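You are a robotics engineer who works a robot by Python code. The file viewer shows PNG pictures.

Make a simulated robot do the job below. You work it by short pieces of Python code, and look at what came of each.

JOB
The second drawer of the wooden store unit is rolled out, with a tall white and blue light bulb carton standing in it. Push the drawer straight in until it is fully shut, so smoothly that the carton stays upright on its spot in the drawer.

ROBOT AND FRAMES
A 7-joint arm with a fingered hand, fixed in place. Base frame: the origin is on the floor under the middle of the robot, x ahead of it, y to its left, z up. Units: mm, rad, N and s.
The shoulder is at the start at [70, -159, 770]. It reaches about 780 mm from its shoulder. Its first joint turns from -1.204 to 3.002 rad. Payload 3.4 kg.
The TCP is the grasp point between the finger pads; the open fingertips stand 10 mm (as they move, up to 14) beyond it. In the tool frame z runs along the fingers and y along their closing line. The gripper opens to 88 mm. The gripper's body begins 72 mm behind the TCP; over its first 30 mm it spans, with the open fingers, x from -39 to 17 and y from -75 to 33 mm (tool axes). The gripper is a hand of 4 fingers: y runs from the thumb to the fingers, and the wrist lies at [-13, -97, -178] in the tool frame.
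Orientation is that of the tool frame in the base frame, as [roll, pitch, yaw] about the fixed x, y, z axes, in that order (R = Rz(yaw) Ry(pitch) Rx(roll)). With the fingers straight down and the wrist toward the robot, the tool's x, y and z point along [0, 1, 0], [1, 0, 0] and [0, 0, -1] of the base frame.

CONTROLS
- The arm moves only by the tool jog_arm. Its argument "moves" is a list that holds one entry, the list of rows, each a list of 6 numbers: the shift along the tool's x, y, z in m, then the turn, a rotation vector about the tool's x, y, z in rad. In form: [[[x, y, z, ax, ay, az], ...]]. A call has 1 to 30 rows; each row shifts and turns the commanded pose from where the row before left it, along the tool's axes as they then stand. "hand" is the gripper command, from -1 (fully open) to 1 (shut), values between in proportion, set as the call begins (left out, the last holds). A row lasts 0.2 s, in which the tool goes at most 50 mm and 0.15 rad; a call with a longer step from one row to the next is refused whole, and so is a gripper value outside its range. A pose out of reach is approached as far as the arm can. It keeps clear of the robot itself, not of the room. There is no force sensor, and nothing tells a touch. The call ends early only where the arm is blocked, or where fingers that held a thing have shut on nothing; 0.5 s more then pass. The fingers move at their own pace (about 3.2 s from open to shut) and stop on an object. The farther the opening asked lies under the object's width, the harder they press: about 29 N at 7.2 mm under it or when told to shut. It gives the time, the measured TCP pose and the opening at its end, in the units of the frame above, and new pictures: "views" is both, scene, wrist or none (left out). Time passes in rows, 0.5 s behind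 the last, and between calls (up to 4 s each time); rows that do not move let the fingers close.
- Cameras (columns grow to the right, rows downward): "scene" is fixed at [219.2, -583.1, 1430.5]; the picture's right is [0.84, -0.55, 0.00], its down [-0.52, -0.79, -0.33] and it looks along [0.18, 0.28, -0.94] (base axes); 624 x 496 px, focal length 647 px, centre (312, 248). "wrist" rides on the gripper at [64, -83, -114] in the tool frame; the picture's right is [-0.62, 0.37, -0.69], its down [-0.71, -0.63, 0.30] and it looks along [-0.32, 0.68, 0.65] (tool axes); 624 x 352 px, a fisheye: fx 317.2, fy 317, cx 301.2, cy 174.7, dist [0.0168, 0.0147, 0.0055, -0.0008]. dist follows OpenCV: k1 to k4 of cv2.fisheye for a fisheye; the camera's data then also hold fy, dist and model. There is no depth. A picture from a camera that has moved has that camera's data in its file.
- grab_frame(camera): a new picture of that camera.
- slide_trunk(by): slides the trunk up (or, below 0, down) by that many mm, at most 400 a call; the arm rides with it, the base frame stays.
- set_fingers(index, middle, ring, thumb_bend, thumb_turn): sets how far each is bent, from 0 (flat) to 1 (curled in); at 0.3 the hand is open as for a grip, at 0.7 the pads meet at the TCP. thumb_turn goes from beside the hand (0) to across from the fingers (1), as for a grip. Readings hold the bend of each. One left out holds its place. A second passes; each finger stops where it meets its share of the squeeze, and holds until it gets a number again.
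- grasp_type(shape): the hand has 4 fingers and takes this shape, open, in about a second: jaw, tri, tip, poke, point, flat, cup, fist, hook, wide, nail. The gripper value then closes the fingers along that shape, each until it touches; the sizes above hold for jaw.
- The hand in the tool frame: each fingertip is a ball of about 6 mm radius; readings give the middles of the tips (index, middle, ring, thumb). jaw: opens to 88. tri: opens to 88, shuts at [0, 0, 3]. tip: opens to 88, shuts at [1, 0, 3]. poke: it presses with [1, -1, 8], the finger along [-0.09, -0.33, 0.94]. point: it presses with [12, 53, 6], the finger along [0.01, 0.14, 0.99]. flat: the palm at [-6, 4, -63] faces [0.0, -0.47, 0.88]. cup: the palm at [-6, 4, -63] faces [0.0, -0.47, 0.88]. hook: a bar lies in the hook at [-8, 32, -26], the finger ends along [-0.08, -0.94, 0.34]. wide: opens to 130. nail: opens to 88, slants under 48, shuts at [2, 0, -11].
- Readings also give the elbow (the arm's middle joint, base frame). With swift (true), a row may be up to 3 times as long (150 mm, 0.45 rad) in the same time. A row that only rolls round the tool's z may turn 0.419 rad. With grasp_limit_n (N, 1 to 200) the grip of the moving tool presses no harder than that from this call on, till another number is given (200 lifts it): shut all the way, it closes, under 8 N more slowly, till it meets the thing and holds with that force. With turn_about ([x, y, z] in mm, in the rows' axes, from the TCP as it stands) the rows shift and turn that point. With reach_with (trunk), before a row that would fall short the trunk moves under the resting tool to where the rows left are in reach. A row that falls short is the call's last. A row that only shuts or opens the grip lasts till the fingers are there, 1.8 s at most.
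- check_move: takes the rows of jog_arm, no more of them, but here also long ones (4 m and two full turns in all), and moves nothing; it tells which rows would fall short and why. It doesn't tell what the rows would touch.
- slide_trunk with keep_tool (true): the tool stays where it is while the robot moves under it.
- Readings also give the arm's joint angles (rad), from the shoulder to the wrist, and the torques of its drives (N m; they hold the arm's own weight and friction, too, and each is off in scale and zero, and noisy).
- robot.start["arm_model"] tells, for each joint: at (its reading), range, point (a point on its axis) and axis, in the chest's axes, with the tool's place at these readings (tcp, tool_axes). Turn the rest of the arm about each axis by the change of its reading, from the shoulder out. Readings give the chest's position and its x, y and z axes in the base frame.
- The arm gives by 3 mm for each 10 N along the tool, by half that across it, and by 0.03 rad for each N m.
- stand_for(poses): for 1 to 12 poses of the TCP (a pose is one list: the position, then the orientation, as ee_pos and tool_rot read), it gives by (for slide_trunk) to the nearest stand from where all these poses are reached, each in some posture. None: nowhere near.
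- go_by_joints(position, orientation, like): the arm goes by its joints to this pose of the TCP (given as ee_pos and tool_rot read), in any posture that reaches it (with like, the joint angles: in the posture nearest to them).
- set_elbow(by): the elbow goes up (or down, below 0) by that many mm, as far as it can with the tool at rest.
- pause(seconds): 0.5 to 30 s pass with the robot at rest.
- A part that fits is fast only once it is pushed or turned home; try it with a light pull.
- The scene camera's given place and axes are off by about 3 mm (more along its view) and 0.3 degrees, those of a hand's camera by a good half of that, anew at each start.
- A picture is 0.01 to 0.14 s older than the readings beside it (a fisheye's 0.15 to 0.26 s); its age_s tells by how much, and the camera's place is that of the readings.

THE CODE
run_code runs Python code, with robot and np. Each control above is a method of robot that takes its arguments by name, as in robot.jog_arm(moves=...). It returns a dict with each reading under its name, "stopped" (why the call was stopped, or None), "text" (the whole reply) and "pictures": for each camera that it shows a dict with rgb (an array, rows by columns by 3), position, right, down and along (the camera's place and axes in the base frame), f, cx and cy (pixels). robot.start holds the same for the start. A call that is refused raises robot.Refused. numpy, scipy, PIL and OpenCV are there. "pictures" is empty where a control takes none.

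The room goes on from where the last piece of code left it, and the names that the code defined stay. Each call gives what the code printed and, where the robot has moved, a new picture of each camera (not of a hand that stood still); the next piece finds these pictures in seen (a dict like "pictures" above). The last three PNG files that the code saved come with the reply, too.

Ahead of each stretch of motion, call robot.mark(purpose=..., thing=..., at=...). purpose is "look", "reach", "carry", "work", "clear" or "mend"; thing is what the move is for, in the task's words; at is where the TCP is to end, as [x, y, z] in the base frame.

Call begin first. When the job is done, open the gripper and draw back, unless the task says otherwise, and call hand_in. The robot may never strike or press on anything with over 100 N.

Request:
begin()

```text
The code runs in /workdir/runs/start0.
t: 0.0
ee_pos: [259.2, -363.7, 743.0]
tool_rot: [-3.141, -0.002, 1.568]
finger_gap: 87.5
shape: jaw
bend: [0.3, 0.3, 0.3, 0.3, 0.97]
fingertips: [[4.5, 48.3, 2.1], [-9.4, 50.3, 2.8], [-23.1, 50.4, 0.4], [0.1, -50.1, 1.6]]
joint angles: [2.574, -0.316, -1.583, 2.323, -1.904, 1.429, 1.157]
joint torques: [5.29, -2.33, -3.28, -4.91, 0.33, 0.25, 0.04]
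elbow: [219.1, -100.6, 1001.8]
trunk travel left (down, up): [-393.0, 447.0]
chest position: [0.6, -0.8, 769.6]
chest axes: [[1.0, -0.0004, -0.0001], [0.0004, 1.0, 0.0011], [0.0001, -0.0011, 1.0]]
at 0 s; pictures: scene, wrist
```

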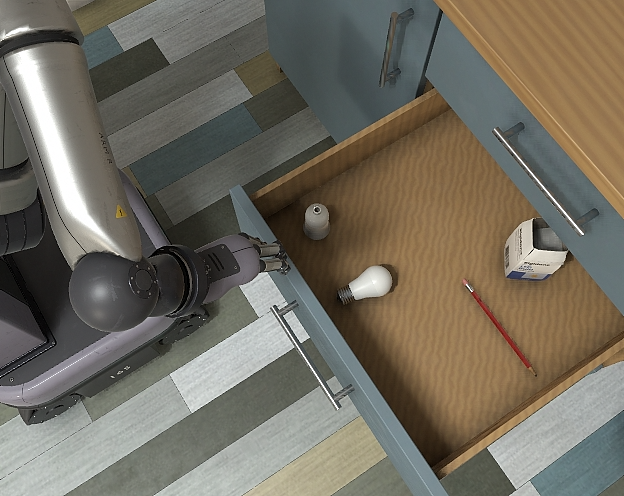

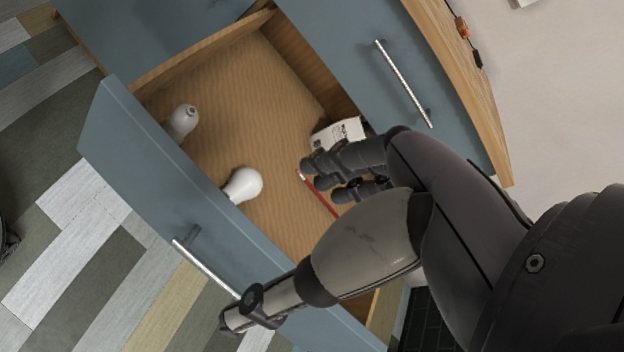

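```python
from PIL import Image
import cv2
s=robot.start
print(s.keys())
for k,p in s['pictures'].items():
    print(k,{a:b for a,b in p.items() if a!='rgb'})
print(s['arm_model'])
P0=s['pictures']
for k,p in P0.items():
    Image.fromarray(p['rgb']).resize((p['rgb'].shape[1]*2,p['rgb'].shape[0]*2),Image.LANCZOS).save(f'{k}0.png')
```

```text
dict_keys(['stopped', 'text', 't', 'ee_pos', 'tool_rot', 'finger_gap', 'shape', 'bend', 'fingertips', 'joint angles', 'joint torques', 'elbow', 'trunk travel left (down, up)', 'chest position', 'chest axes', 'pictures', 'arm_model'])
scene {'position': array([ 219.2, -583.1, 1430.5]), 'right': array([ 0.8372, -0.5468,  0.    ]), 'down': array([-0.5155, -0.7893, -0.3336]), 'along': array([ 0.1824,  0.2793, -0.9427]), 'f': 646.7, 'cx': 312.0, 'cy': 248.0, 'age_s': 0.046}
wrist {'position': array([ 176.8, -301.5,  856.8]), 'right': array([ 0.3664, -0.6218,  0.6922]), 'down': array([-0.6318, -0.7124, -0.3056]), 'along': array([ 0.6831, -0.3253, -0.6539]), 'f': 317.2, 'cx': 301.2, 'cy': 174.7, 'fy': 317.0, 'dist': array([ 0.0168,  0.0147,  0.0055, -0.0008]), 'model': 'fisheye', 'age_s': 0.176}
{'at': [2.57488, -0.3166, -1.58232, 2.32373, -1.90485, 1.4296, 1.15698], 'range': [[-1.15192, 2.96706], [-0.40143, 2.56563], [-2.56563, 2.56563], [0.03491, 2.51327], [-2.86234, 2.86234], [-2.00713, 2.00713], [-3.00197, 3.00197]], 'point': [[70.0, -91.3, 0.4], [70.0, -158.0, 0.4], [112.8, -131.8, 67.7], [217.2, -97.8, 232.3], [209.0, -194.6, 221.5], [162.5, -374.8, 151.7], [195.6, -374.9, 107.8]], 'axis': [[0.0, -1.0, 0.0011], [0.8437, -0.0006, -0.5369], [0.5102, 0.3123, 0.8014], [0.8455, -0.0115, -0.5338], [-0.234, -0.9066, -0.3511], [0.7306, -0.4022, 0.5517], [0.6021, -0.0014, -0.7984]], 'slides': [False, False, False, False, False, False, False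], 'tcp': [259.4, -362.5, -26.1], 'tool_axes': [[0.001, 1.0, -0.0011], [1.0, -0.001, 0.0004], [0.0003, -0.0011, -1.0]]}
at 0 s; pictures: scene0.png, wrist0.png
```

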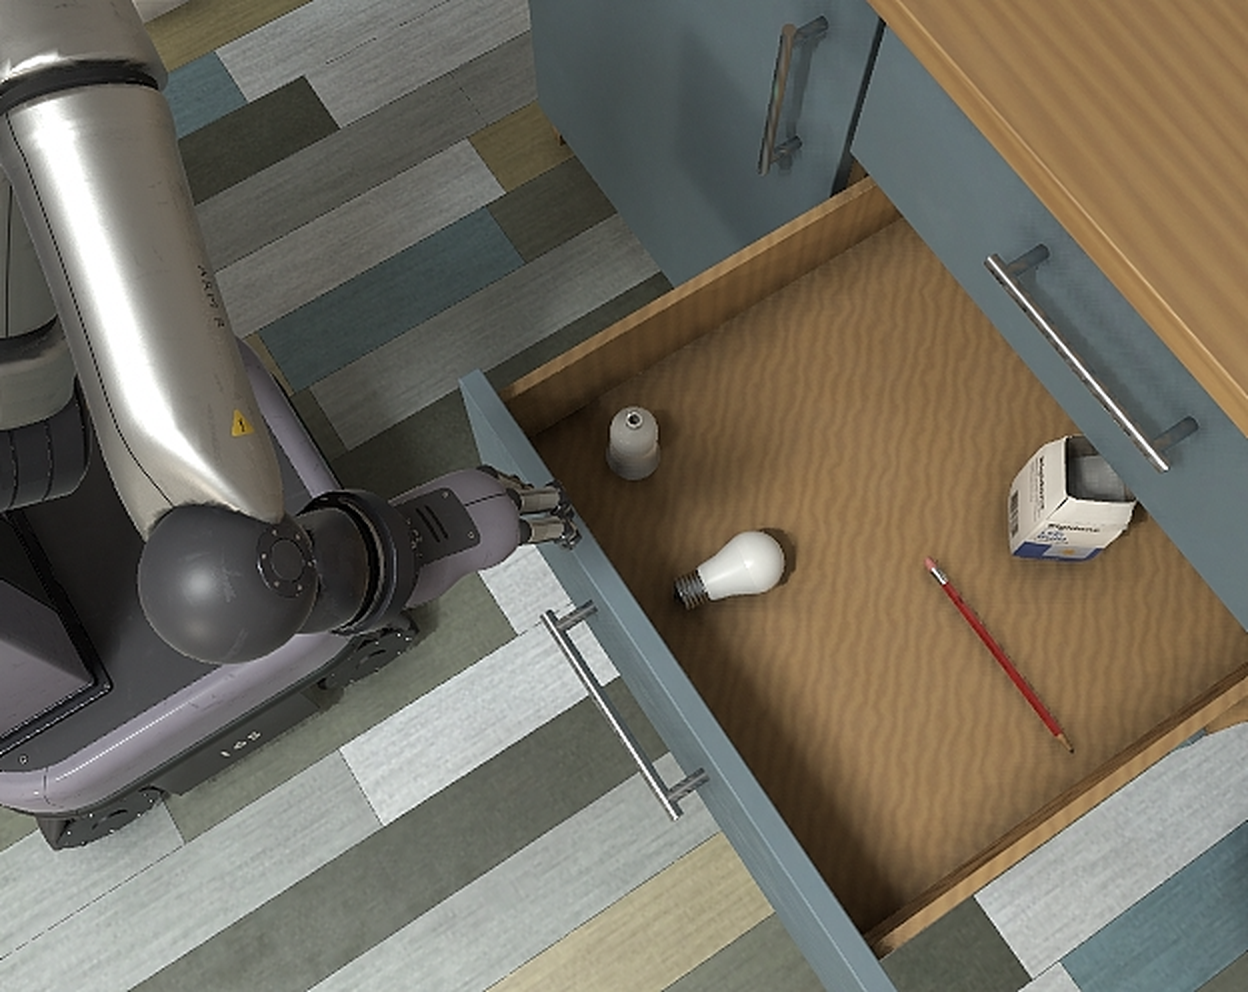

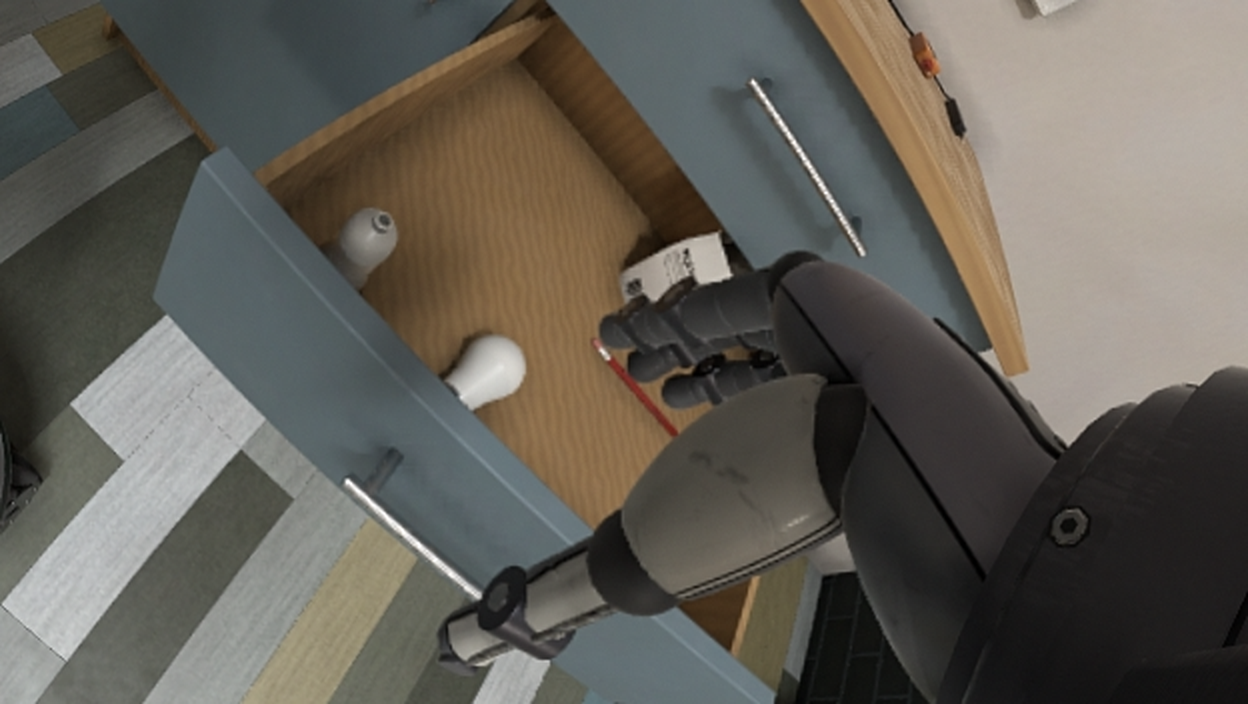

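```python
def ray(p,u,v):
    if p.get('model')=='fisheye':
        K=np.array([[p['f'],0,p['cx']],[0,p['fy'],p['cy']],[0,0,1.]])
        x,y=cv2.fisheye.undistortPoints(np.array([[[u,v]]],float),K,np.array(p['dist'],float))[0,0]
    else:
        x,y=(u-p['cx'])/p['f'],(v-p['cy'])/p['f']
    d=x*np.array(p['right'])+y*np.array(p['down'])+np.array(p['along'])
    return np.array(p['position'],float),d/np.linalg.norm(d)
def proj(p,X):
    d=np.array(X,float)-p['position']
    c=np.array([d@p['right'],d@p['down'],d@p['along']])
    if p.get('model')=='fisheye':
        r=np.hypot(c[0],c[1]); th=np.arctan2(r,c[2]); k=p['dist']
        td=th*(1+k[0]*th**2+k[1]*th**4+k[2]*th**6+k[3]*th**8)
        return np.array([p['cx']+p['f']*td*c[0]/r,p['cy']+p['fy']*td*c[1]/r])
    return np.array([p['cx']+p['f']*c[0]/c[2],p['cy']+p['f']*c[1]/c[2]])
def tri(*rays):
    A=np.zeros((3,3));b=np.zeros(3)
    for o,d in rays:
        M=np.eye(3)-np.outer(d,d);A+=M;b+=M@o
    X=np.linalg.solve(A,b)
    return X,[float(np.linalg.norm(np.cross(X-o,d))) for o,d in rays]
def atz(p,u,v,z):
    o,d=ray(p,u,v);return o+d*(z-o[2])/d[2]
h=lambda a:((a[0]+.5)/2-.5,(a[1]+.5)/2-.5)
pts={'front_tl_outer':((460,381),(203,163)),'front_tl_inner':((479,370),(226,147)),'handleL':((547,615),(347,482)),'postL':((590,608),(396,455)),
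'topH_L':((991,260),(752,81)),'topH_R':((1165,469),(863,255)),'eraser':((930,563),(596,342)),'socket':((634,418),(382,221))}
np.set_printoptions(precision=2,suppress=True)
for k,(a,b) in pts.items():
    print(k,*tri(ray(P0['scene'],*h(a)),ray(P0['wrist'],*h(b))))
def crop(p,box,sc,name):
    im=Image.fromarray(p['rgb']).crop(box);im=im.resize((im.width*sc,im.height*sc),Image.BICUBIC);im.save(name)
crop(P0['scene'],(210,160,410,430),5,'a.png')
crop(P0['scene'],(400,60,624,320),5,'b.png')
crop(P0['wrist'],(60,50,300,320),5,'c.png')
```

```text
front_tl_outer [ 329.09 -206.01  602.32] [3.0708526794136355, 3.070852679413694]
front_tl_inner [ 344.93 -205.07  600.84] [2.8117354560810606, 2.811735456081118]
handleL [ 295.02 -366.29  546.58] [1.6306006916866533, 1.630600691686564]
postL [ 323.7  -378.53  549.27] [0.4755228877495284, 0.47552288774950785]
topH_L [ 636.54 -366.78  712.23] [2.568265781450901, 2.5682657814508163]
topH_R [ 635.03 -533.3   710.96] [2.691940701113984, 2.6919407011140413]
eraser [ 566.8  -476.06  484.59] [1.2333759952282177, 1.2333759952282088]
socket [ 426.93 -278.46  551.72] [3.3788450266284085, 3.378845026628441]
at 0 s; pictures: a.png, b.png, c.png
```

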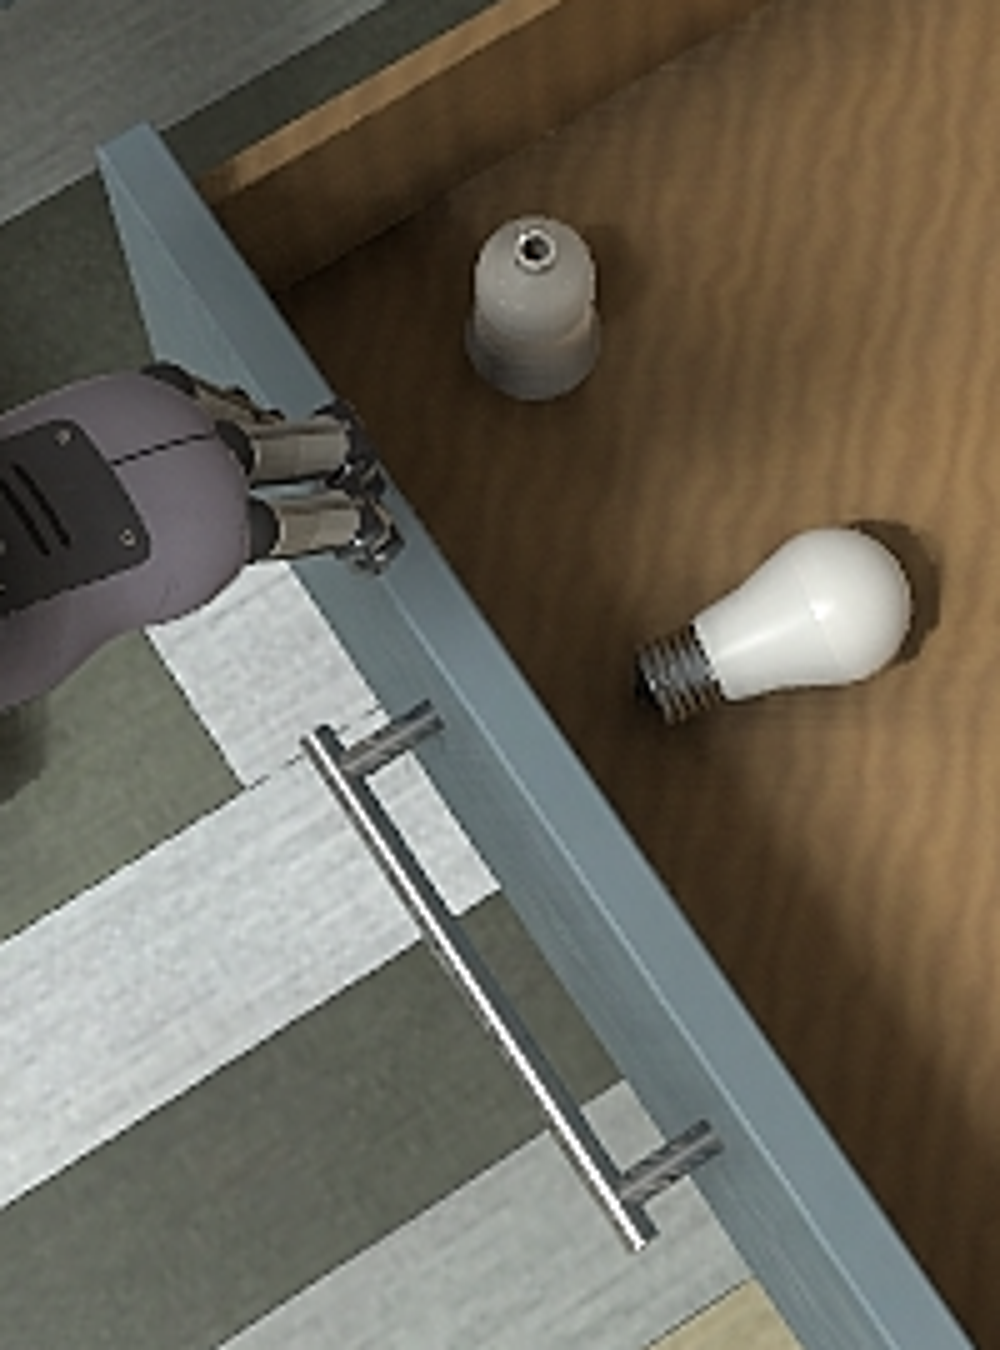

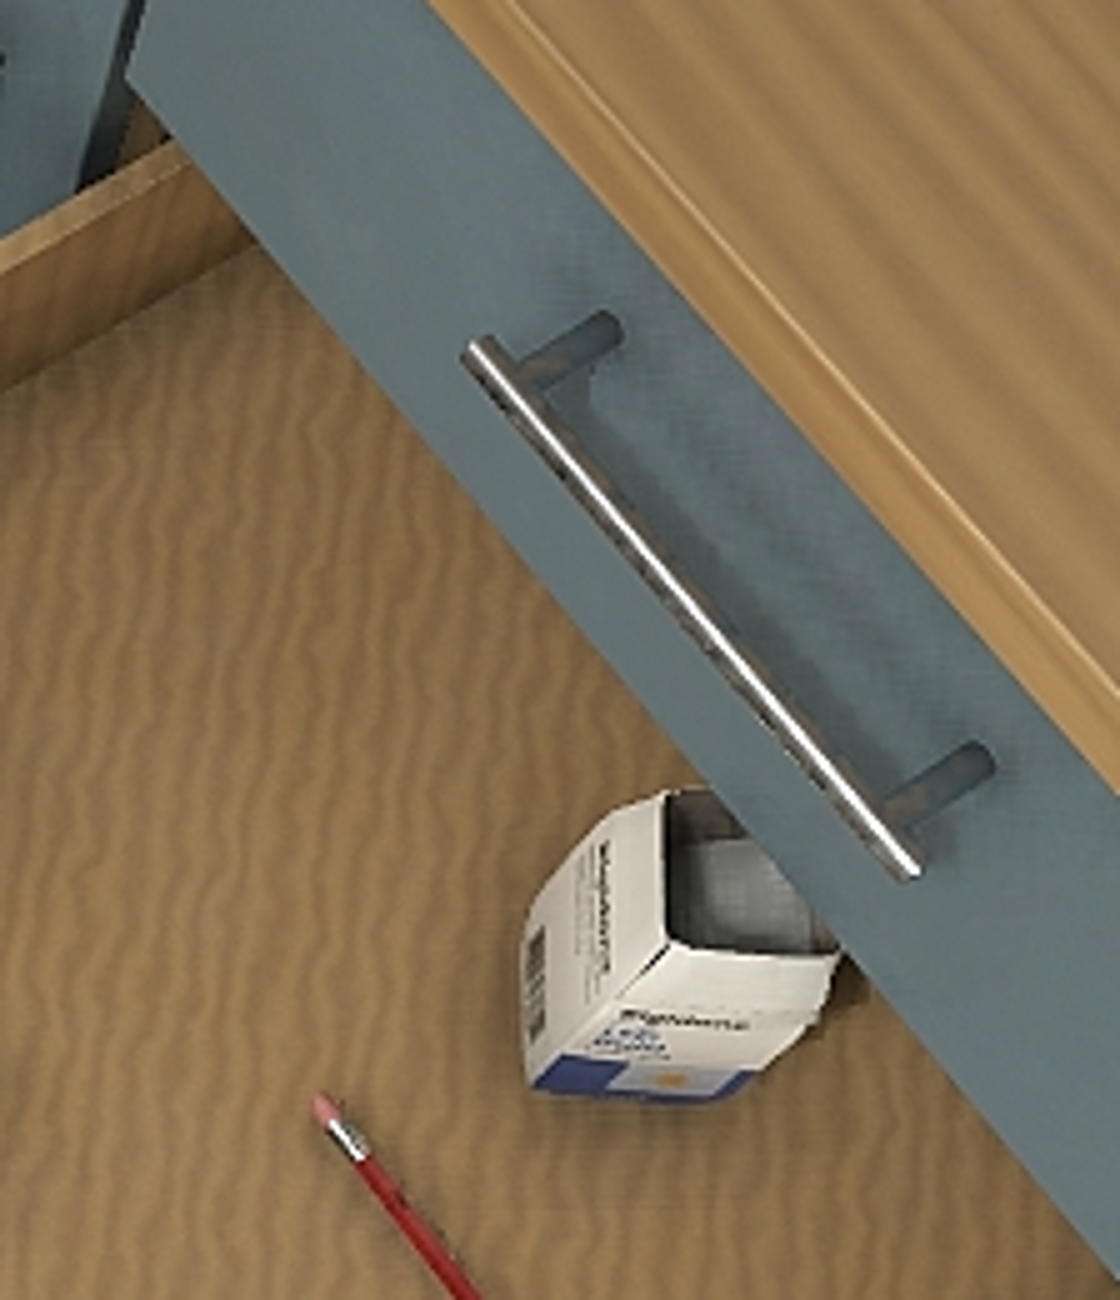

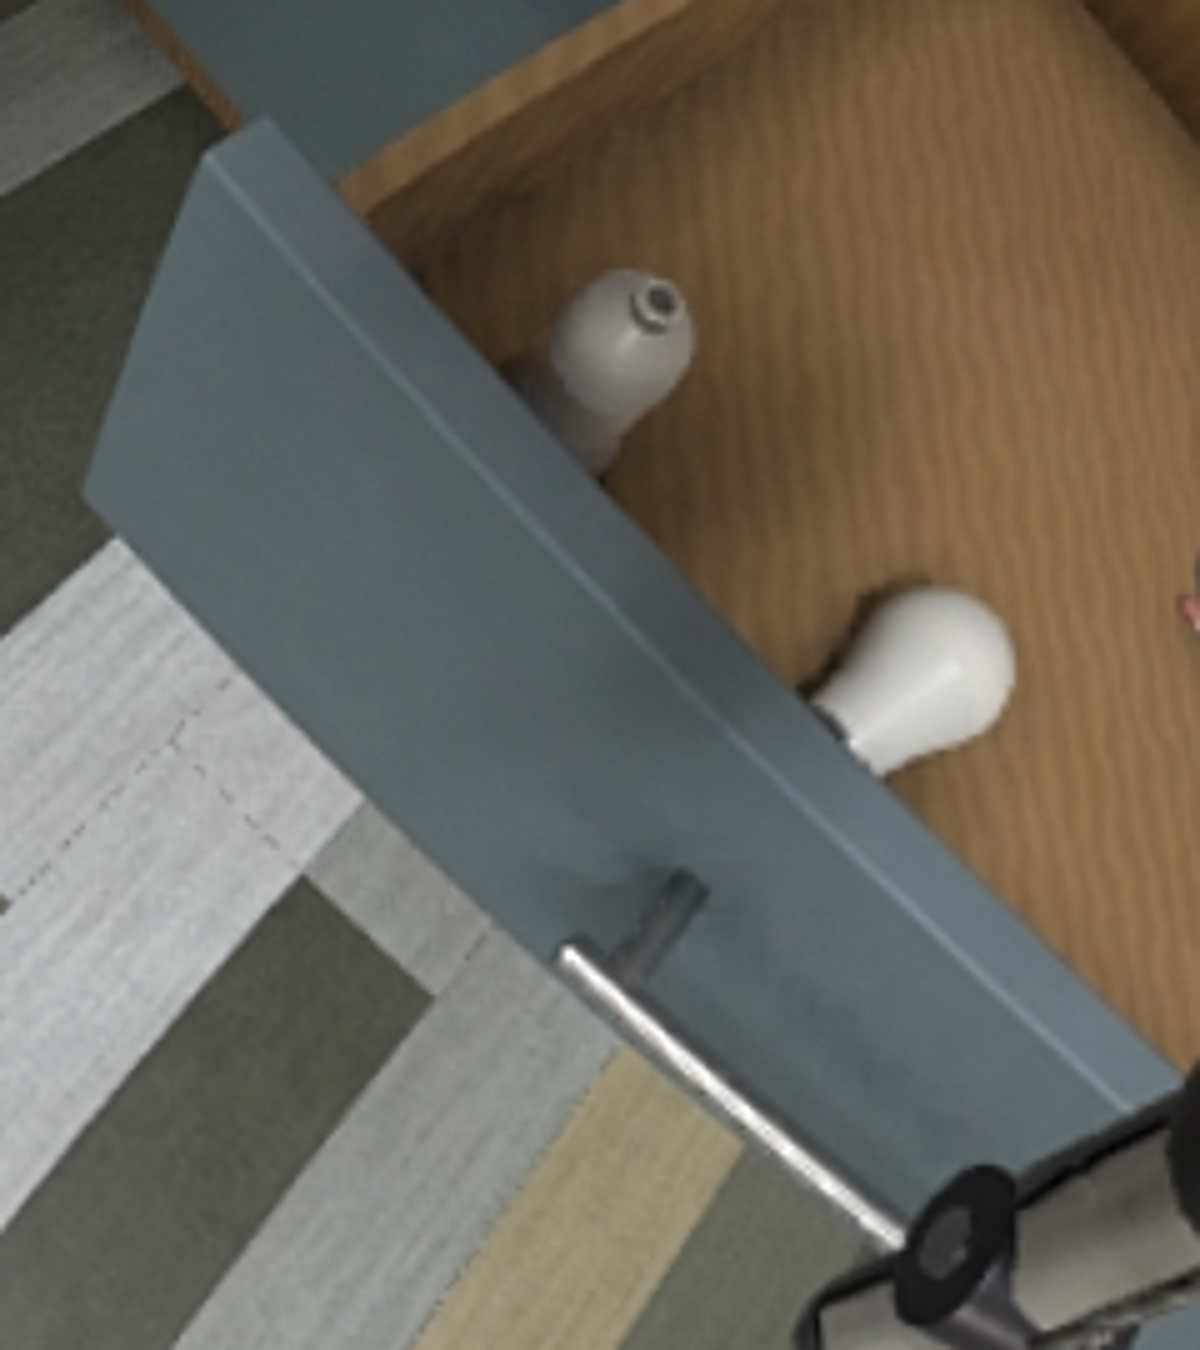

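```python
S=P0['scene'];W=P0['wrist']
ca=lambda x,y:(210+(x+.5)/5-.5,160+(y+.5)/5-.5)
cb=lambda x,y:(400+(x+.5)/5-.5,60+(y+.5)/5-.5)
cc=lambda x,y:(60+(x+.5)/5-.5,50+(y+.5)/5-.5)
print('hL',tri(ray(S,*ca(316,733)),ray(W,*cc(568,950))))
print('postL',tri(ray(S,*ca(435,714)),ray(W,*cc(691,884))))
print('tl',tri(ray(S,*ca(99,152)),ray(W,*cc(205,157))))
for z in (540,547,554):
    print(z,'handle',atz(S,*ca(316,733),z),atz(S,*ca(643,1245),z),'posts',atz(S,*ca(435,714),z),atz(S,*ca(715,1135),z))
print('front top edge',atz(S,*ca(99,152),602),atz(S,*ca(893,1345),602),atz(S,*ca(148,122),602),atz(S,*ca(975,1345),602))
print('top handle',atz(S,*cb(476,345),712),atz(S,*cb(910,875),712),atz(S,*cb(612,325),712),atz(S,*cb(983,755),712))
print('top drawer bottom edge',atz(S,*cb(125,77),605),atz(S,*cb(1118,1275),605))
print('left side top',atz(S,*h((500,390)),575),atz(S,*h((868,177)),575))
print('right side top',atz(S,*h((880,959)),575),atz(S,*h((1246,682)),575))
def atx(p,u,v,x):
    o,d=ray(p,u,v);return o+d*(x-o[0])/d[0]
print('front bottom left',atx(W,*cc(83,493),328))
print('counter edge',[atx(S,*cb(*q),650) for q in [(428,0),(1118,795),(505,0),(1118,700)]])
print('counter edge wrist',[atx(W,*h(q),650) for q in [(803,0),(1003,375),(1028,370)]])
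print('carton',atz(S,*cb(530,1092),481),atz(S,*cb(722,1102),481),atz(S,*cb(520,930),481))
for z in (570,580,590,600): print(z,atz(S,*cb(668,943),z),atz(S,*cb(840,955),z),atz(S,*cb(665,793),z))
print(tri(ray(S,*cb(665,793)),ray(W,*h((719,233)))))
```

```text
hL (array([ 295.17, -365.12,  548.51]), [1.5917333930346766, 1.5917333930346504])
postL (array([ 326.56, -378.23,  546.58]), [1.3432857203693878, 1.3432857203693394])
tl (array([ 328.91, -205.32,  602.05]), [3.103156290425785, 3.103156290425736])
540 handle [ 297.25 -362.09  540.  ] [ 295.87 -530.02  540.  ] posts [ 328.45 -375.85  540.  ] [ 328.5  -516.54  540.  ]
547 handle [ 296.64 -363.83  547.  ] [ 295.27 -530.43  547.  ] posts [ 327.59 -377.48  547.  ] [ 327.64 -517.06  547.  ]
554 handle [ 296.03 -365.57  554.  ] [ 294.67 -530.85  554.  ] posts [ 326.74 -379.11  554.  ] [ 326.78 -517.58  554.  ]
front top edge [ 329.66 -201.94  602.  ] [ 328.84 -587.54  602.  ] [ 345.95 -201.52  602.  ] [ 345.82 -598.63  602.  ]
top handle [ 638.52 -362.55  712.  ] [ 635.42 -531.12  712.  ] [ 670.9  -376.84  712.  ] [ 670.6  -517.23  712.  ]
top drawer bottom edge [ 670.   -200.81  605.  ] [ 668.83 -638.11  605.  ]
left side top [ 354.04 -212.08  575.  ] [ 683.95 -213.84  575.  ]
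right side top [ 350.87 -672.48  575.  ] [ 660.32 -666.57  575.  ]
front bottom left [ 328.   -207.4   437.84]
counter edge [array([ 650.  , -302.4 ,  776.32]), array([ 650.  , -546.26,  774.06]), array([ 650.  , -321.83,  798.93]), array([ 650.  , -531.14,  796.76])]
counter edge wrist [array([ 650.  , -340.19,  774.96]), array([ 650.  , -716.76,  770.25]), array([ 650.  , -720.38,  794.56])]
carton [ 624.61 -504.82  481.  ] [ 671.81 -539.46  481.  ] [ 655.24 -461.85  481.  ]
570 [ 646.89 -499.11  570.  ] [ 685.18 -528.4   570.  ] [ 675.5  -463.26  570.  ]
580 [ 641.92 -500.08  580.  ] [ 679.77 -529.04  580.  ] [ 670.2  -464.65  580.  ]
590 [ 636.95 -501.06  590.  ] [ 674.35 -529.67  590.  ] [ 664.89 -466.04  590.  ]
600 [ 631.98 -502.04  600.  ] [ 668.93 -530.31  600.  ] [ 659.59 -467.44  600.  ]
(array([ 658.1 , -469.3 ,  600.06]), [2.1779261262206298, 2.1779261262204836])
at 0 s; pictures: none, as the robot has not moved
```

```python
from scipy.spatial.transform import Rotation as Rot, Slerp
def Rof(r): return Rot.from_euler('xyz',r['tool_rot']).as_matrix()
def Rp(deg):
    a=np.radians(deg)
    return np.array([[0,1,0],[np.cos(a),0,np.sin(a)],[np.sin(a),0,-np.cos(a)]]).T
def rows_from(p,R,poses):
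    out=[]
    for q,Q in poses:
        out.append([float(v) for v in np.r_[R.T@(q-p)/1000,Rot.from_matrix(R.T@Q).as_rotvec()]]);p,R=q,Q
    return out
mj=lambda t:10*t**3-15*t**4+6*t**5
p0=np.array(s['ee_pos']);R0=Rof(s)
tipT=np.array([-9.4,50.3,2.8])
R1=Rp(60)
tip0=p0+R0@tipT; tip1=np.array([328.5-6-10,-447,580.])
sl=Slerp([0,1],Rot.from_matrix([R0,R1]))
N=16;poses=[]
for i in range(1,N+1):
    u=mj(i/N);Q=sl(u).as_matrix()
    t=tip0+(tip1-tip0)*u+np.array([-14,0,0])*np.sin(np.pi*u**1.5)
    poses.append((t-Q@tipT,Q))
reach=rows_from(p0,R0,poses)
p1=poses[-1][0];print(p1)
for q,Q in poses: print(q,q+Q@tipT,q+Q@np.array([0,-50,1.6]))
push=rows_from(p1,R1,[(p1+[d,0,0],R1) for d in np.linspace(45,360,8)])
print(robot.check_move(moves=[reach+push])['text'])
```

```text
[ 284.93 -437.6   537.84]
[ 259.2  -363.86  742.53] [ 309.47 -373.4   739.8 ] [ 209.2  -363.72  740.84]
[ 259.12 -364.89  739.58] [ 309.43 -374.42  737.58] [ 209.15 -364.74  737.17]
[ 258.79 -367.3   732.62] [ 309.15 -376.83  732.34] [ 208.94 -367.16  728.49]
[ 258.04 -371.34  720.96] [ 308.32 -380.87  723.57] [ 208.5  -371.21  713.99]
[ 256.77 -376.99  704.69] [ 306.69 -386.51  711.32] [ 207.95 -376.87  693.77]
[ 255.16 -384.03  684.5 ] [ 304.17 -393.54  696.08] [ 207.67 -383.91  668.78]
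[ 253.74 -392.07  661.57] [ 301.12 -401.56  678.65] [ 208.35 -391.96  640.54]
[ 253.48 -400.64  637.38] [ 298.44 -410.12  660.08] [ 210.98 -400.55  611.  ]
[ 255.48 -409.21  613.52] [ 297.36 -418.67  641.5 ] [ 216.48 -409.14  582.19]
[ 260.18 -417.25  591.5 ] [ 298.6  -426.7   624.07] [ 225.   -417.2   555.94]
[ 266.84 -424.29  572.59] [ 301.83 -433.72  608.83] [ 235.37 -424.26  533.7 ]
[ 273.81 -429.95  557.65] [ 305.78 -439.36  596.58] [ 245.56 -429.93  516.37]
[ 279.51 -433.99  547.11] [ 309.2  -443.4   587.81] [ 253.67 -433.99  504.28]
[ 283.12 -436.41  540.88] [ 311.4  -445.82  582.57] [ 258.77 -436.41  497.18]
[ 284.67 -437.44  538.26] [ 312.35 -446.84  580.36] [ 260.96 -437.44  494.21]
[ 284.93 -437.6   537.84] [ 312.5 -447.   580. ] [ 261.31 -437.6   493.74]
would fall short: row 22, 23, 24 (row 22: joint 1 at its end (1 is at the shoulder); short by 4.0 mm and 0.0 rad; another posture of the arm reaches the last pose; with reach_with the robot looks for a place from which the rows are in reach)
fingertips at the last pose, as now bent (base frame): [[672.0, -432.0, 580.0], [673.0, -446.0, 580.0], [671.0, -460.0, 582.0], [622.0, -437.0, 495.0]]
at 0 s; pictures: scene, wrist
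```

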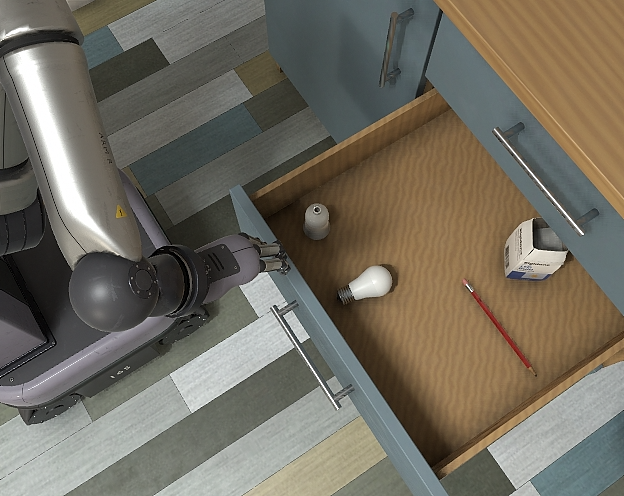

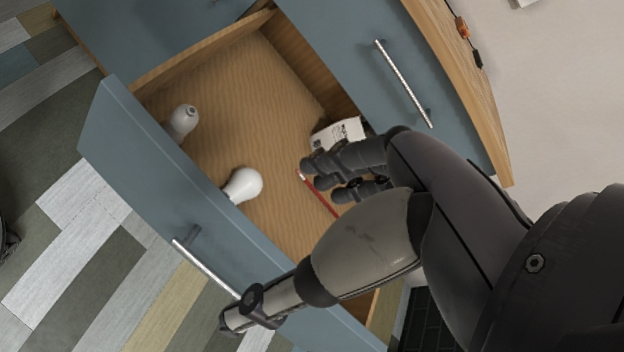

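```python
from scipy.optimize import least_squares
M=s['arm_model'];q_at=np.array(M['at']);rng=np.array(M['range']);PT=np.array(M['point']);AX=np.array(M['axis']);AX/=np.linalg.norm(AX,axis=1)[:,None]
chest=np.array(s['chest position']);CA=np.array(s['chest axes']).T
def fk(q,dz=0):
    R=np.eye(3);t=np.zeros(3);P=[]
    for i in range(7):
        P.append(R@PT[i]+t)
        Ri=Rot.from_rotvec(AX[i]*(q[i]-q_at[i])).as_matrix()
        t=t+R@(PT[i]-Ri@PT[i]);R=R@Ri
    c=chest+[0,0,dz]
    return c+CA@(R@np.array(M['tcp'])+t),CA@R@np.array(M['tool_axes']).T,[c+CA@x for x in P]
def ik(p,R,q0,dz=0,w=0.5):
    def f(q):
        a,B,_=fk(q,dz);return np.r_[a-p,300*Rot.from_matrix(R.T@B).as_rotvec(),w*(q-q0)]
    r=least_squares(f,np.clip(q0,rng[:,0]+1e-3,rng[:,1]-1e-3),bounds=(rng[:,0],rng[:,1]))
    return r.x,np.linalg.norm(r.fun[:6])
q=q_at.copy()
for pp,Q in poses[1::2]+[(p1+[d,0,0],R1) for d in np.linspace(45,360,8)]:
    q,e=ik(pp,Q,q);print(pp,q,round(e,2),fk(q)[2][3],fk(q)[2][5])
rs=np.random.default_rng(0)
for name,pp in (('start',p1),('end',p1+[360,0,0])):
    print(name);L=[]
    for k in range(40):
        q,e=ik(pp,R1,rs.uniform(rng[:,0],rng[:,1]))
        if e<1:L.append((q,fk(q)[2][3]))
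    for q,el in sorted(L,key=lambda a:a[0][0]):print(q,el)
```

```text
[ 259.12 -364.89  739.58] [ 2.58 -0.3  -1.58  2.33 -1.89  1.42  1.13] 0.0 [ 216.82 -103.27 1003.45] [ 159.39 -377.56  915.78]
[ 258.04 -371.34  720.96] [ 2.62 -0.22 -1.56  2.39 -1.8   1.4   1.  ] 0.0 [ 211.13 -126.75 1011.22] [ 142.6  -383.98  887.3 ]
[ 255.16 -384.03  684.5 ] [ 2.68  0.01 -1.52  2.45 -1.65  1.4   0.69] 0.0 [ 195.35 -190.96 1019.74] [ 111.83 -396.61  827.52]
[ 253.48 -400.64  637.38] [ 2.77  0.4  -1.49  2.42 -1.52  1.49  0.32] 0.0 [ 162.35 -294.02  998.66] [  80.74 -413.19  743.01]
[ 260.18 -417.25  591.5 ] [ 2.84  0.79 -1.45  2.26 -1.48  1.62  0.08] 0.0 [ 126.46 -378.    936.88] [  67.56 -429.81  653.92]
[ 273.81 -429.95  557.65] [ 2.88  1.07 -1.4   2.08 -1.49  1.7  -0.01] 0.0 [ 103.89 -417.26  875.52] [  73.13 -442.53  584.61]
[ 283.12 -436.41  540.88] [ 2.9   1.2  -1.37  1.97 -1.5   1.73 -0.03] 0.0 [  94.21 -429.56  842.04] [  80.82 -449.02  549.36]
[ 284.93 -437.6   537.84] [ 2.9   1.22 -1.36  1.95 -1.5   1.73 -0.03] 0.0 [  92.58 -431.29  835.76] [  82.51 -450.21  542.91]
[ 329.93 -437.6   537.84] [ 2.94  1.23 -1.24  1.93 -1.46  1.58 -0.03] 0.0 [  92.56 -431.74  833.87] [ 127.51 -450.21  542.91]
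[ 374.93 -437.6   537.84] [ 2.97  1.27 -1.11  1.88 -1.43  1.43 -0.04] 0.0 [  93.06 -433.61  825.1 ] [ 172.51 -450.21  542.91]
[ 419.93 -437.6   537.84] [ 2.97  1.34 -0.95  1.81 -1.42  1.27 -0.05] 0.0 [  94.09 -436.28  808.98] [ 217.51 -450.21  542.91]
[ 464.93 -437.6   537.84] [ 2.97  1.44 -0.78  1.72 -1.45  1.09 -0.07] 0.0 [  93.29 -438.81  782.61] [ 262.51 -450.21  542.91]
[ 509.93 -437.6   537.84] [ 2.97  1.61 -0.56  1.6  -1.56  0.85 -0.07] 0.0 [  89.68 -437.71  739.41] [ 307.51 -450.21  542.91]
[ 554.93 -437.6   537.84] [ 2.97  2.11 -0.    1.46 -2.35  0.36  0.25] 1.14 [  73.72 -399.27  624.08] [ 351.46 -449.89  543.34]
[ 599.93 -437.6   537.84] [ 2.97  2.09  0.    1.52 -2.18  0.31  0.1 ] 43.2 [  74.64 -402.34  629.28] [ 356.64 -441.17  557.27]
[ 644.93 -437.6   537.84] [ 2.97  2.06 -0.    1.55 -2.03  0.27 -0.03] 86.05 [  75.72 -405.74  635.38] [ 360.09 -436.05  568.83]
start
[-0.95  0.28 -2.23  1.94 -0.36 -0.7  -1.94] [-132.1  -258.99  602.74]
[-0.71  0.13 -2.1   1.94 -0.78 -0.85 -1.62] [ -98.2  -219.04  553.24]
[-0.25  1.92  1.79  1.94 -1.5   1.74 -0.03] [  93.96 -431.22  835.7 ]
[-0.24  1.92  1.78  1.94 -1.5   1.73 -0.03] [  92.79 -431.3   835.75]
[ 0.06  1.91  1.57  1.94 -1.58  1.64 -0.04] [  66.27 -432.23  835.54]
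[ 0.18 -0.09 -1.48  1.94 -1.59 -1.67 -1.29] [ 117.46 -163.04  492.74]
[ 0.48  1.93  1.26  1.94 -1.68  1.5  -0.03] [  28.5  -430.11  830.83]
[ 0.94  2.02  0.97  1.94 -1.82  1.31  0.01] [ -20.37 -420.86  816.36]
[ 1.37  2.21  0.79  1.94 -2.07  1.05  0.12] [ -81.18 -395.38  780.43]
[ 1.42  2.24  0.77  1.94  1.03 -1.01 -3.  ] [ -89.03 -390.38  773.54]
[ 1.42  2.24  0.77  1.94  1.03 -1.01 -3.  ] [ -89.03 -390.37  773.53]
[ 1.57  2.35  0.75  1.94 -2.27  0.9   0.24] [-111.48 -372.2   749.06]
[ 1.58  2.35  0.75  1.94 -2.28  0.89  0.25] [-112.87 -370.81  747.21]
[ 1.84  2.57  0.78  1.94 -2.7   0.72  0.56] [-139.79 -327.9   690.69]
[ 1.84  2.57  0.78  1.94  0.44 -0.72 -2.59] [-139.78 -327.9   690.65]
[ 1.84  2.57  0.78  1.94  0.44 -0.72 -2.59] [-139.77 -327.9   690.64]
[ 2.24  1.1  -0.93  1.94 -1.29  2.01  0.02] [ 165.32 -418.2   822.8 ]
[ 2.24  1.1  -0.93  1.94 -1.29  2.01  0.02] [ 165.32 -418.2   822.8 ]
[ 2.25  1.1  -0.94  1.94 -1.29  2.    0.02] [ 163.86 -418.63  823.28]
[ 2.82  1.22 -1.3   1.94 -1.48  1.76 -0.03] [  99.9  -430.69  835.38]
end
[ 0.48  0.35 -2.57  1.04  1.69  0.66  1.52] [ 211.36 -269.42  553.15]
[ 0.48  0.35 -2.57  1.04 -1.45 -0.66 -1.63] [ 211.39 -269.43  553.18]
[ 0.48  0.97  2.57  1.04  0.72 -0.41 -2.76] [ 170.83 -381.38  630.39]
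[ 0.61  0.21 -2.29  1.04  1.38  0.84  1.51] [ 239.56 -238.68  559.91]
[ 0.64  0.19 -2.24  1.04 -1.81 -0.87 -1.64] [ 245.25 -233.65  562.74]
[ 0.67  0.17 -2.18  1.04  1.27  0.91  1.48] [ 251.56 -228.37  566.35]
[ 0.71  0.14 -2.1   1.04 -1.95 -0.95 -1.68] [ 259.62 -222.36  571.78]
[ 0.72  0.13 -2.08  1.04 -1.96 -0.96 -1.68] [ 261.76 -220.86  573.37]
[ 0.75  1.09  2.03  1.04  1.21 -0.56 -2.97] [ 182.37 -395.64  667.61]
[ 0.9   1.12  1.77  1.04  1.37 -0.62 -3.  ] [ 189.7  -398.13  682.81]
[ 0.97  0.06 -1.66  1.04 -2.34 -1.17 -1.84] [ 300.94 -203.33  615.07]
[ 1.25  0.1  -1.2   1.04 -2.75 -1.32 -2.07] [ 328.62 -212.48  672.18]
[ 1.26  1.1   1.17  1.04 -1.48  0.78  0.13] [ 210.01 -396.47  714.  ]
[ 1.4   1.07  0.93  1.04  1.77 -0.85 -3.  ] [ 220.48 -392.6   726.14]
[ 1.4   1.07  0.93  1.04  1.77 -0.85 -3.  ] [ 220.51 -392.59  726.18]
[ 1.42  0.2  -0.88  1.04  0.09  1.37  0.88] [ 334.68 -235.73  712.  ]
[ 1.5   1.02  0.73  1.04 -1.26  0.91  0.16] [ 231.19 -387.18  736.79]
[ 1.5   0.28 -0.71  1.04 -0.08  1.37  0.77] [ 332.43 -253.33  730.9 ]
[ 1.55  0.99  0.62  1.04 -1.2   0.95  0.18] [ 237.71 -383.2   742.37]
[ 1.55  0.98  0.6   1.04 -1.19  0.95  0.18] [ 238.9  -382.43  743.32]
[ 1.62  0.44 -0.42  1.04 -0.38  1.33  0.58] [ 319.3  -288.97  755.14]
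[ 1.66  0.82  0.22  1.04 -0.94  1.1   0.27] [ 267.04 -359.68  760.24]
[ 1.67  0.58 -0.19  1.04 -0.6   1.26  0.45] [ 302.31 -317.85  764.38]
[ 1.68  0.76  0.1   1.04 -0.85  1.15  0.32] [ 276.99 -349.57  763.58]
[ 1.68  0.71  0.02  1.04  2.35 -1.18 -2.79] [ 284.22 -341.47  764.98]
[ 1.68  0.7   0.    1.04 -0.77  1.19  0.36] [ 285.51 -339.96  765.21]
at 0 s; pictures: none, as the robot has not moved
```

```python
def plan(pitch,yaw,y=-447,z=580,N=16,gap=10):
    R1=Rot.from_euler('z',yaw,degrees=True).as_matrix()@Rp(pitch)
    tip1=np.array([328.5-6-gap,y,z]);sl=Slerp([0,1],Rot.from_matrix([R0,R1]));poses=[]
    for i in range(1,N+1):
        u=mj(i/N);Q=sl(u).as_matrix()
        t=tip0+(tip1-tip0)*u+np.array([-14,0,0])*np.sin(np.pi*u**1.5)
        poses.append((t-Q@tipT,Q))
    return poses
def sim(poses,dz=0,show=False):
    p1,R1=poses[-1];q=q_at.copy();Q_=[];E=[]
    for i,(pp,Q) in enumerate(poses):
        q,e=ik(pp,Q,q,dz*mj((i+1)/len(poses)));E.append(e)
    Q_.append(q)
    for d in np.linspace(20,360,18):
        q,e=ik(p1+[d,0,0],R1,q,dz);Q_.append(q);E.append(e)
        if show:print(d,q,fk(q,dz)[2][3])
    Q_=np.array(Q_)
    return Q_[0],Q_[-1],round(max(E),1),np.abs(np.diff(Q_,axis=0)).max().round(2),np.minimum(Q_-rng[:,0],rng[:,1]-Q_).min().round(2)
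for pitch,yaw in [(60,0),(50,0),(45,0),(40,0),(60,-10),(60,-20),(50,-10),(50,-20),(55,-15)]:
    ps=plan(pitch,yaw);a,B=ps[-1]
    rows=rows_from(p0,R0,ps+[(a+[d,0,0],B) for d in np.linspace(30,360,12)])
    print(pitch,yaw,robot.check_move(moves=[rows])['text'].split('\n')[0][:170])
    for dz in (0,-100,-200): print('   ',dz,*sim(ps,dz))
```

```text
60 0 would fall short: row 25, 26, 27, 28 (row 25: joint 1 at its end (1 is at the shoulder); short by 4.0 mm and 0.0 rad; another posture of the arm reaches the last pose; wi
    0 [ 2.92  1.22 -1.37  1.95 -1.51  1.73 -0.03] [ 2.97  2.06  0.    1.55 -2.03  0.27 -0.03] 86.0 0.45 0.0
    -100 [ 2.97  0.85 -1.45  2.17 -1.47  1.77  0.12] [ 2.12  0.93  0.09  1.3  -1.04  0.92  0.2 ] 0.0 0.13 0.0
    -200 [ 2.97  0.48 -1.51  2.27 -1.42  1.8   0.4 ] [ 2.36  0.53 -0.43  1.41 -0.8   1.04  0.53] 0.0 0.09 0.0
50 0 every row is in reach
    0 [ 2.86  1.07 -1.37  2.05 -1.47  1.62  0.01] [ 2.97  1.96  0.    1.58 -1.7   0.12 -0.27] 75.1 0.33 0.0
    -100 [ 2.97  0.7  -1.48  2.23 -1.49  1.62  0.21] [ 2.28  0.77 -0.17  1.38 -1.    0.82  0.36] 0.0 0.09 0.0
    -200 [ 2.97  0.34 -1.55  2.28 -1.49  1.66  0.52] [ 2.39  0.37 -0.59  1.42 -0.87  0.95  0.78] 0.0 0.09 0.0
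45 0 every row is in reach
    0 [ 2.82  0.99 -1.36  2.09 -1.45  1.57  0.05] [ 1.94  0.94  0.21  1.23 -1.13  0.71  0.24] 0.0 0.18 0.12
    -100 [ 2.94  0.62 -1.48  2.25 -1.5   1.57  0.27] [ 2.3   0.65 -0.3   1.39 -0.99  0.8   0.49] 0.0 0.09 0.03
    -200 [ 2.97  0.28 -1.55  2.27 -1.54  1.59  0.59] [ 2.38  0.31 -0.67  1.41 -0.95  0.91  0.92] 0.0 0.09 0.0
40 0 every row is in reach
    0 [ 2.78  0.91 -1.35  2.13 -1.44  1.52  0.09] [ 2.04  0.85  0.02  1.26 -1.1   0.68  0.34] 0.0 0.1 0.18
    -100 [ 2.9   0.54 -1.48  2.26 -1.51  1.52  0.33] [ 2.31  0.53 -0.42  1.39 -1.01  0.78  0.66] 0.0 0.09 0.07
    -200 [ 2.95  0.22 -1.56  2.26 -1.58  1.54  0.67] [ 2.37  0.24 -0.74  1.39 -1.03  0.89  1.09] 0.0 0.09 0.02
60 -10 would fall short: row 26, 27, 28 (row 26: joint 1 at its end (1 is at the shoulder); short by 32.0 mm and 0.0 rad; another posture of the arm reaches the last pose; with 
    0 [ 2.89  1.22 -1.33  2.08 -1.34  1.76 -0.16] [ 2.97  2.11  0.    1.63 -1.4   0.32 -0.72] 86.4 0.28 0.0
    -100 [ 2.97  0.83 -1.43  2.32 -1.3   1.76  0.  ] [ 2.15  0.9   0.12  1.43 -0.72  0.94 -0.1 ] 0.0 0.13 0.0
    -200 [ 2.97  0.41 -1.49  2.43 -1.25  1.75  0.33] [ 2.39  0.44 -0.41  1.53 -0.5   0.99  0.32] 0.0 0.09 0.0
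60 -20 would fall short: row 6, 7, 8, 9, 10, 11, 12, 13, 14, 17 (row 6: joint 4 at its end (1 is at the shoulder); short by 7.0 mm and 0.035 rad; another posture of the arm reac
    0 [ 2.97  1.25 -1.34  2.19 -1.19  1.77 -0.3 ] [ 2.97  2.17  0.    1.69 -1.08  0.45 -1.11] 94.6 0.28 0.0
    -100 [ 2.97  0.82 -1.37  2.45 -1.11  1.78 -0.11] [ 2.13  0.87  0.19  1.5  -0.42  1.02 -0.35] 16.0 0.13 0.0
    -200 [ 2.97  0.37 -1.44  2.51 -1.07  1.7   0.27] [ 2.38  0.32 -0.4   1.6  -0.17  0.98  0.17] 16.5 0.1 0.0
50 -10 every row is in reach
    0 [ 2.82  1.06 -1.32  2.19 -1.28  1.65 -0.1 ] [ 2.97  2.01  0.    1.67 -0.77  0.26 -1.23] 76.5 0.34 0.0
    -100 [ 2.95  0.66 -1.46  2.38 -1.3   1.61  0.12] [ 2.31  0.7  -0.16  1.5  -0.62  0.82  0.08] 0.0 0.09 0.02
    -200 [ 2.97  0.24 -1.53  2.44 -1.33  1.58  0.48] [ 2.4   0.25 -0.59  1.55 -0.58  0.86  0.62] 0.0 0.09 0.0
50 -20 would fall short: row 7, 8, 9, 10, 11, 12, 13, 14 (row 7: joint 4 at its end (1 is at the shoulder); short by 23.0 mm and 0.105 rad; another posture of the arm reaches th
    0 [ 2.92  1.08 -1.33  2.31 -1.11  1.65 -0.23] [ 2.97  2.06  0.    1.74 -0.6   0.45 -1.44] 86.3 0.41 0.0
    -100 [ 2.97  0.63 -1.41  2.51 -1.09  1.6   0.02] [ 2.3   0.66 -0.09  1.57 -0.26  0.86 -0.19] 15.4 0.09 0.0
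    -200 [ 2.97  0.18 -1.49  2.51 -1.16  1.49  0.46] [ 2.37  0.1  -0.6   1.61 -0.25  0.78  0.52] 15.5 0.1 0.0
55 -15 would fall short: row 7, 8 (row 7: joint 4 at its end (1 is at the shoulder); short by 12.0 mm and 0.052 rad; another posture of the arm reaches the last pose; with reach
    0 [ 2.9   1.15 -1.33  2.2  -1.23  1.71 -0.2 ] [ 2.97  2.09  0.    1.68 -0.94  0.36 -1.15] 84.2 0.35 0.0
    -100 [ 2.97  0.73 -1.43  2.42 -1.2   1.69  0.  ] [ 2.25  0.8   0.    1.52 -0.49  0.91 -0.17] 5.4 0.09 0.0
    -200 [ 2.97  0.28 -1.49  2.51 -1.19  1.63  0.37] [ 2.41  0.29 -0.49  1.59 -0.36  0.9   0.38] 1.8 0.09 0.0
at 0 s; pictures: scene, wrist
```

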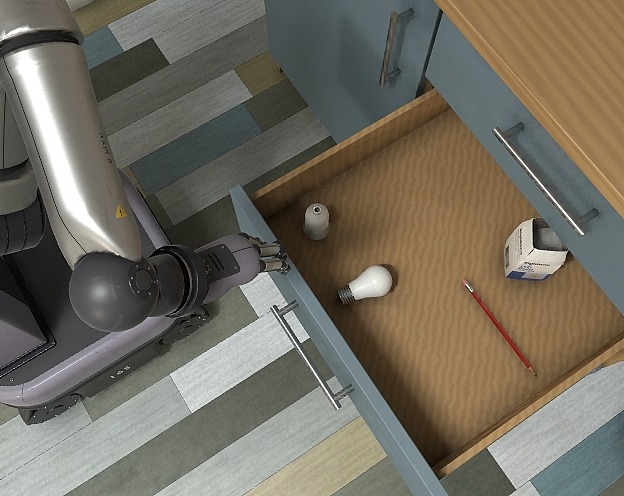

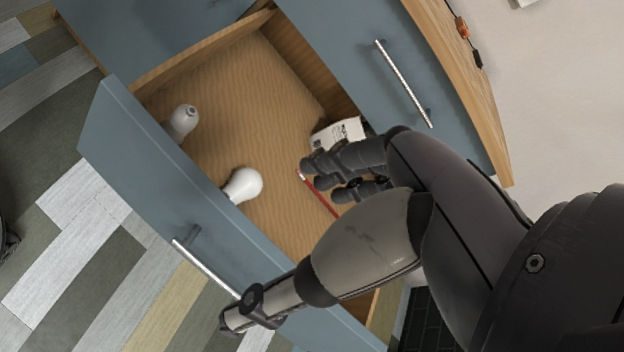

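```python
ps=plan(43,0,N=14,gap=12);p1,R1=ps[-1]
rows=rows_from(p0,R0,ps)
c=robot.check_move(moves=[rows+rows_from(p1,R1,[(p1+[d,0,0],R1) for d in np.linspace(30,370,12)])])['text'];print(c)
assert c.startswith('every row')
robot.mark(purpose='reach',thing='front of the second drawer',at=[float(v) for v in p1])
r=robot.jog_arm(moves=[rows]);print(p1);print(r['text'])
def tips(r): return np.array(r['ee_pos'])+np.array(r['fingertips'])@Rof(r).T
print(tips(r))
```

```text
every row is in reach
fingertips at the last pose, as now bent (base frame): [[680.0, -432.0, 581.0], [681.0, -446.0, 581.0], [679.0, -460.0, 583.0], [607.0, -437.0, 514.0]]
[ 271.8  -437.6   547.74]
t: 3.9
ee_pos: [272.6, -438.1, 546.9]
tool_rot: [2.394, -0.001, 1.571]
finger_gap: 87.8
shape: jaw
bend: [0.3, 0.3, 0.3, 0.3, 0.97]
fingertips: [[4.5, 48.3, 2.1], [-9.4, 50.3, 2.8], [-23.1, 50.4, 0.4], [0.1, -50.1, 1.6]]
joint angles: [2.642, 0.923, -1.281, 2.117, -1.395, 1.644, 0.077]
joint torques: [2.83, -12.24, -1.11, -0.84, 0.02, 0.86, 0.01]
elbow: [146.4, -399.0, 894.3]
joints allow a turn about the tool's z of: [1.222, -3.665]
trunk travel left (down, up): [-393.0, 447.0]
chest position: [-0.3, -1.5, 769.8]
chest axes: [[1.0, 0.0, 0.0002], [0.0, 1.0, 0.0018], [-0.0002, -0.0018, 1.0]]
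[[ 309.45 -433.62  578.2 ]
 [ 311.39 -447.52  579.03]
 [ 309.84 -461.23  580.85]
 [ 236.95 -437.97  511.67]]
at 4 s; pictures: scene, wrist
```

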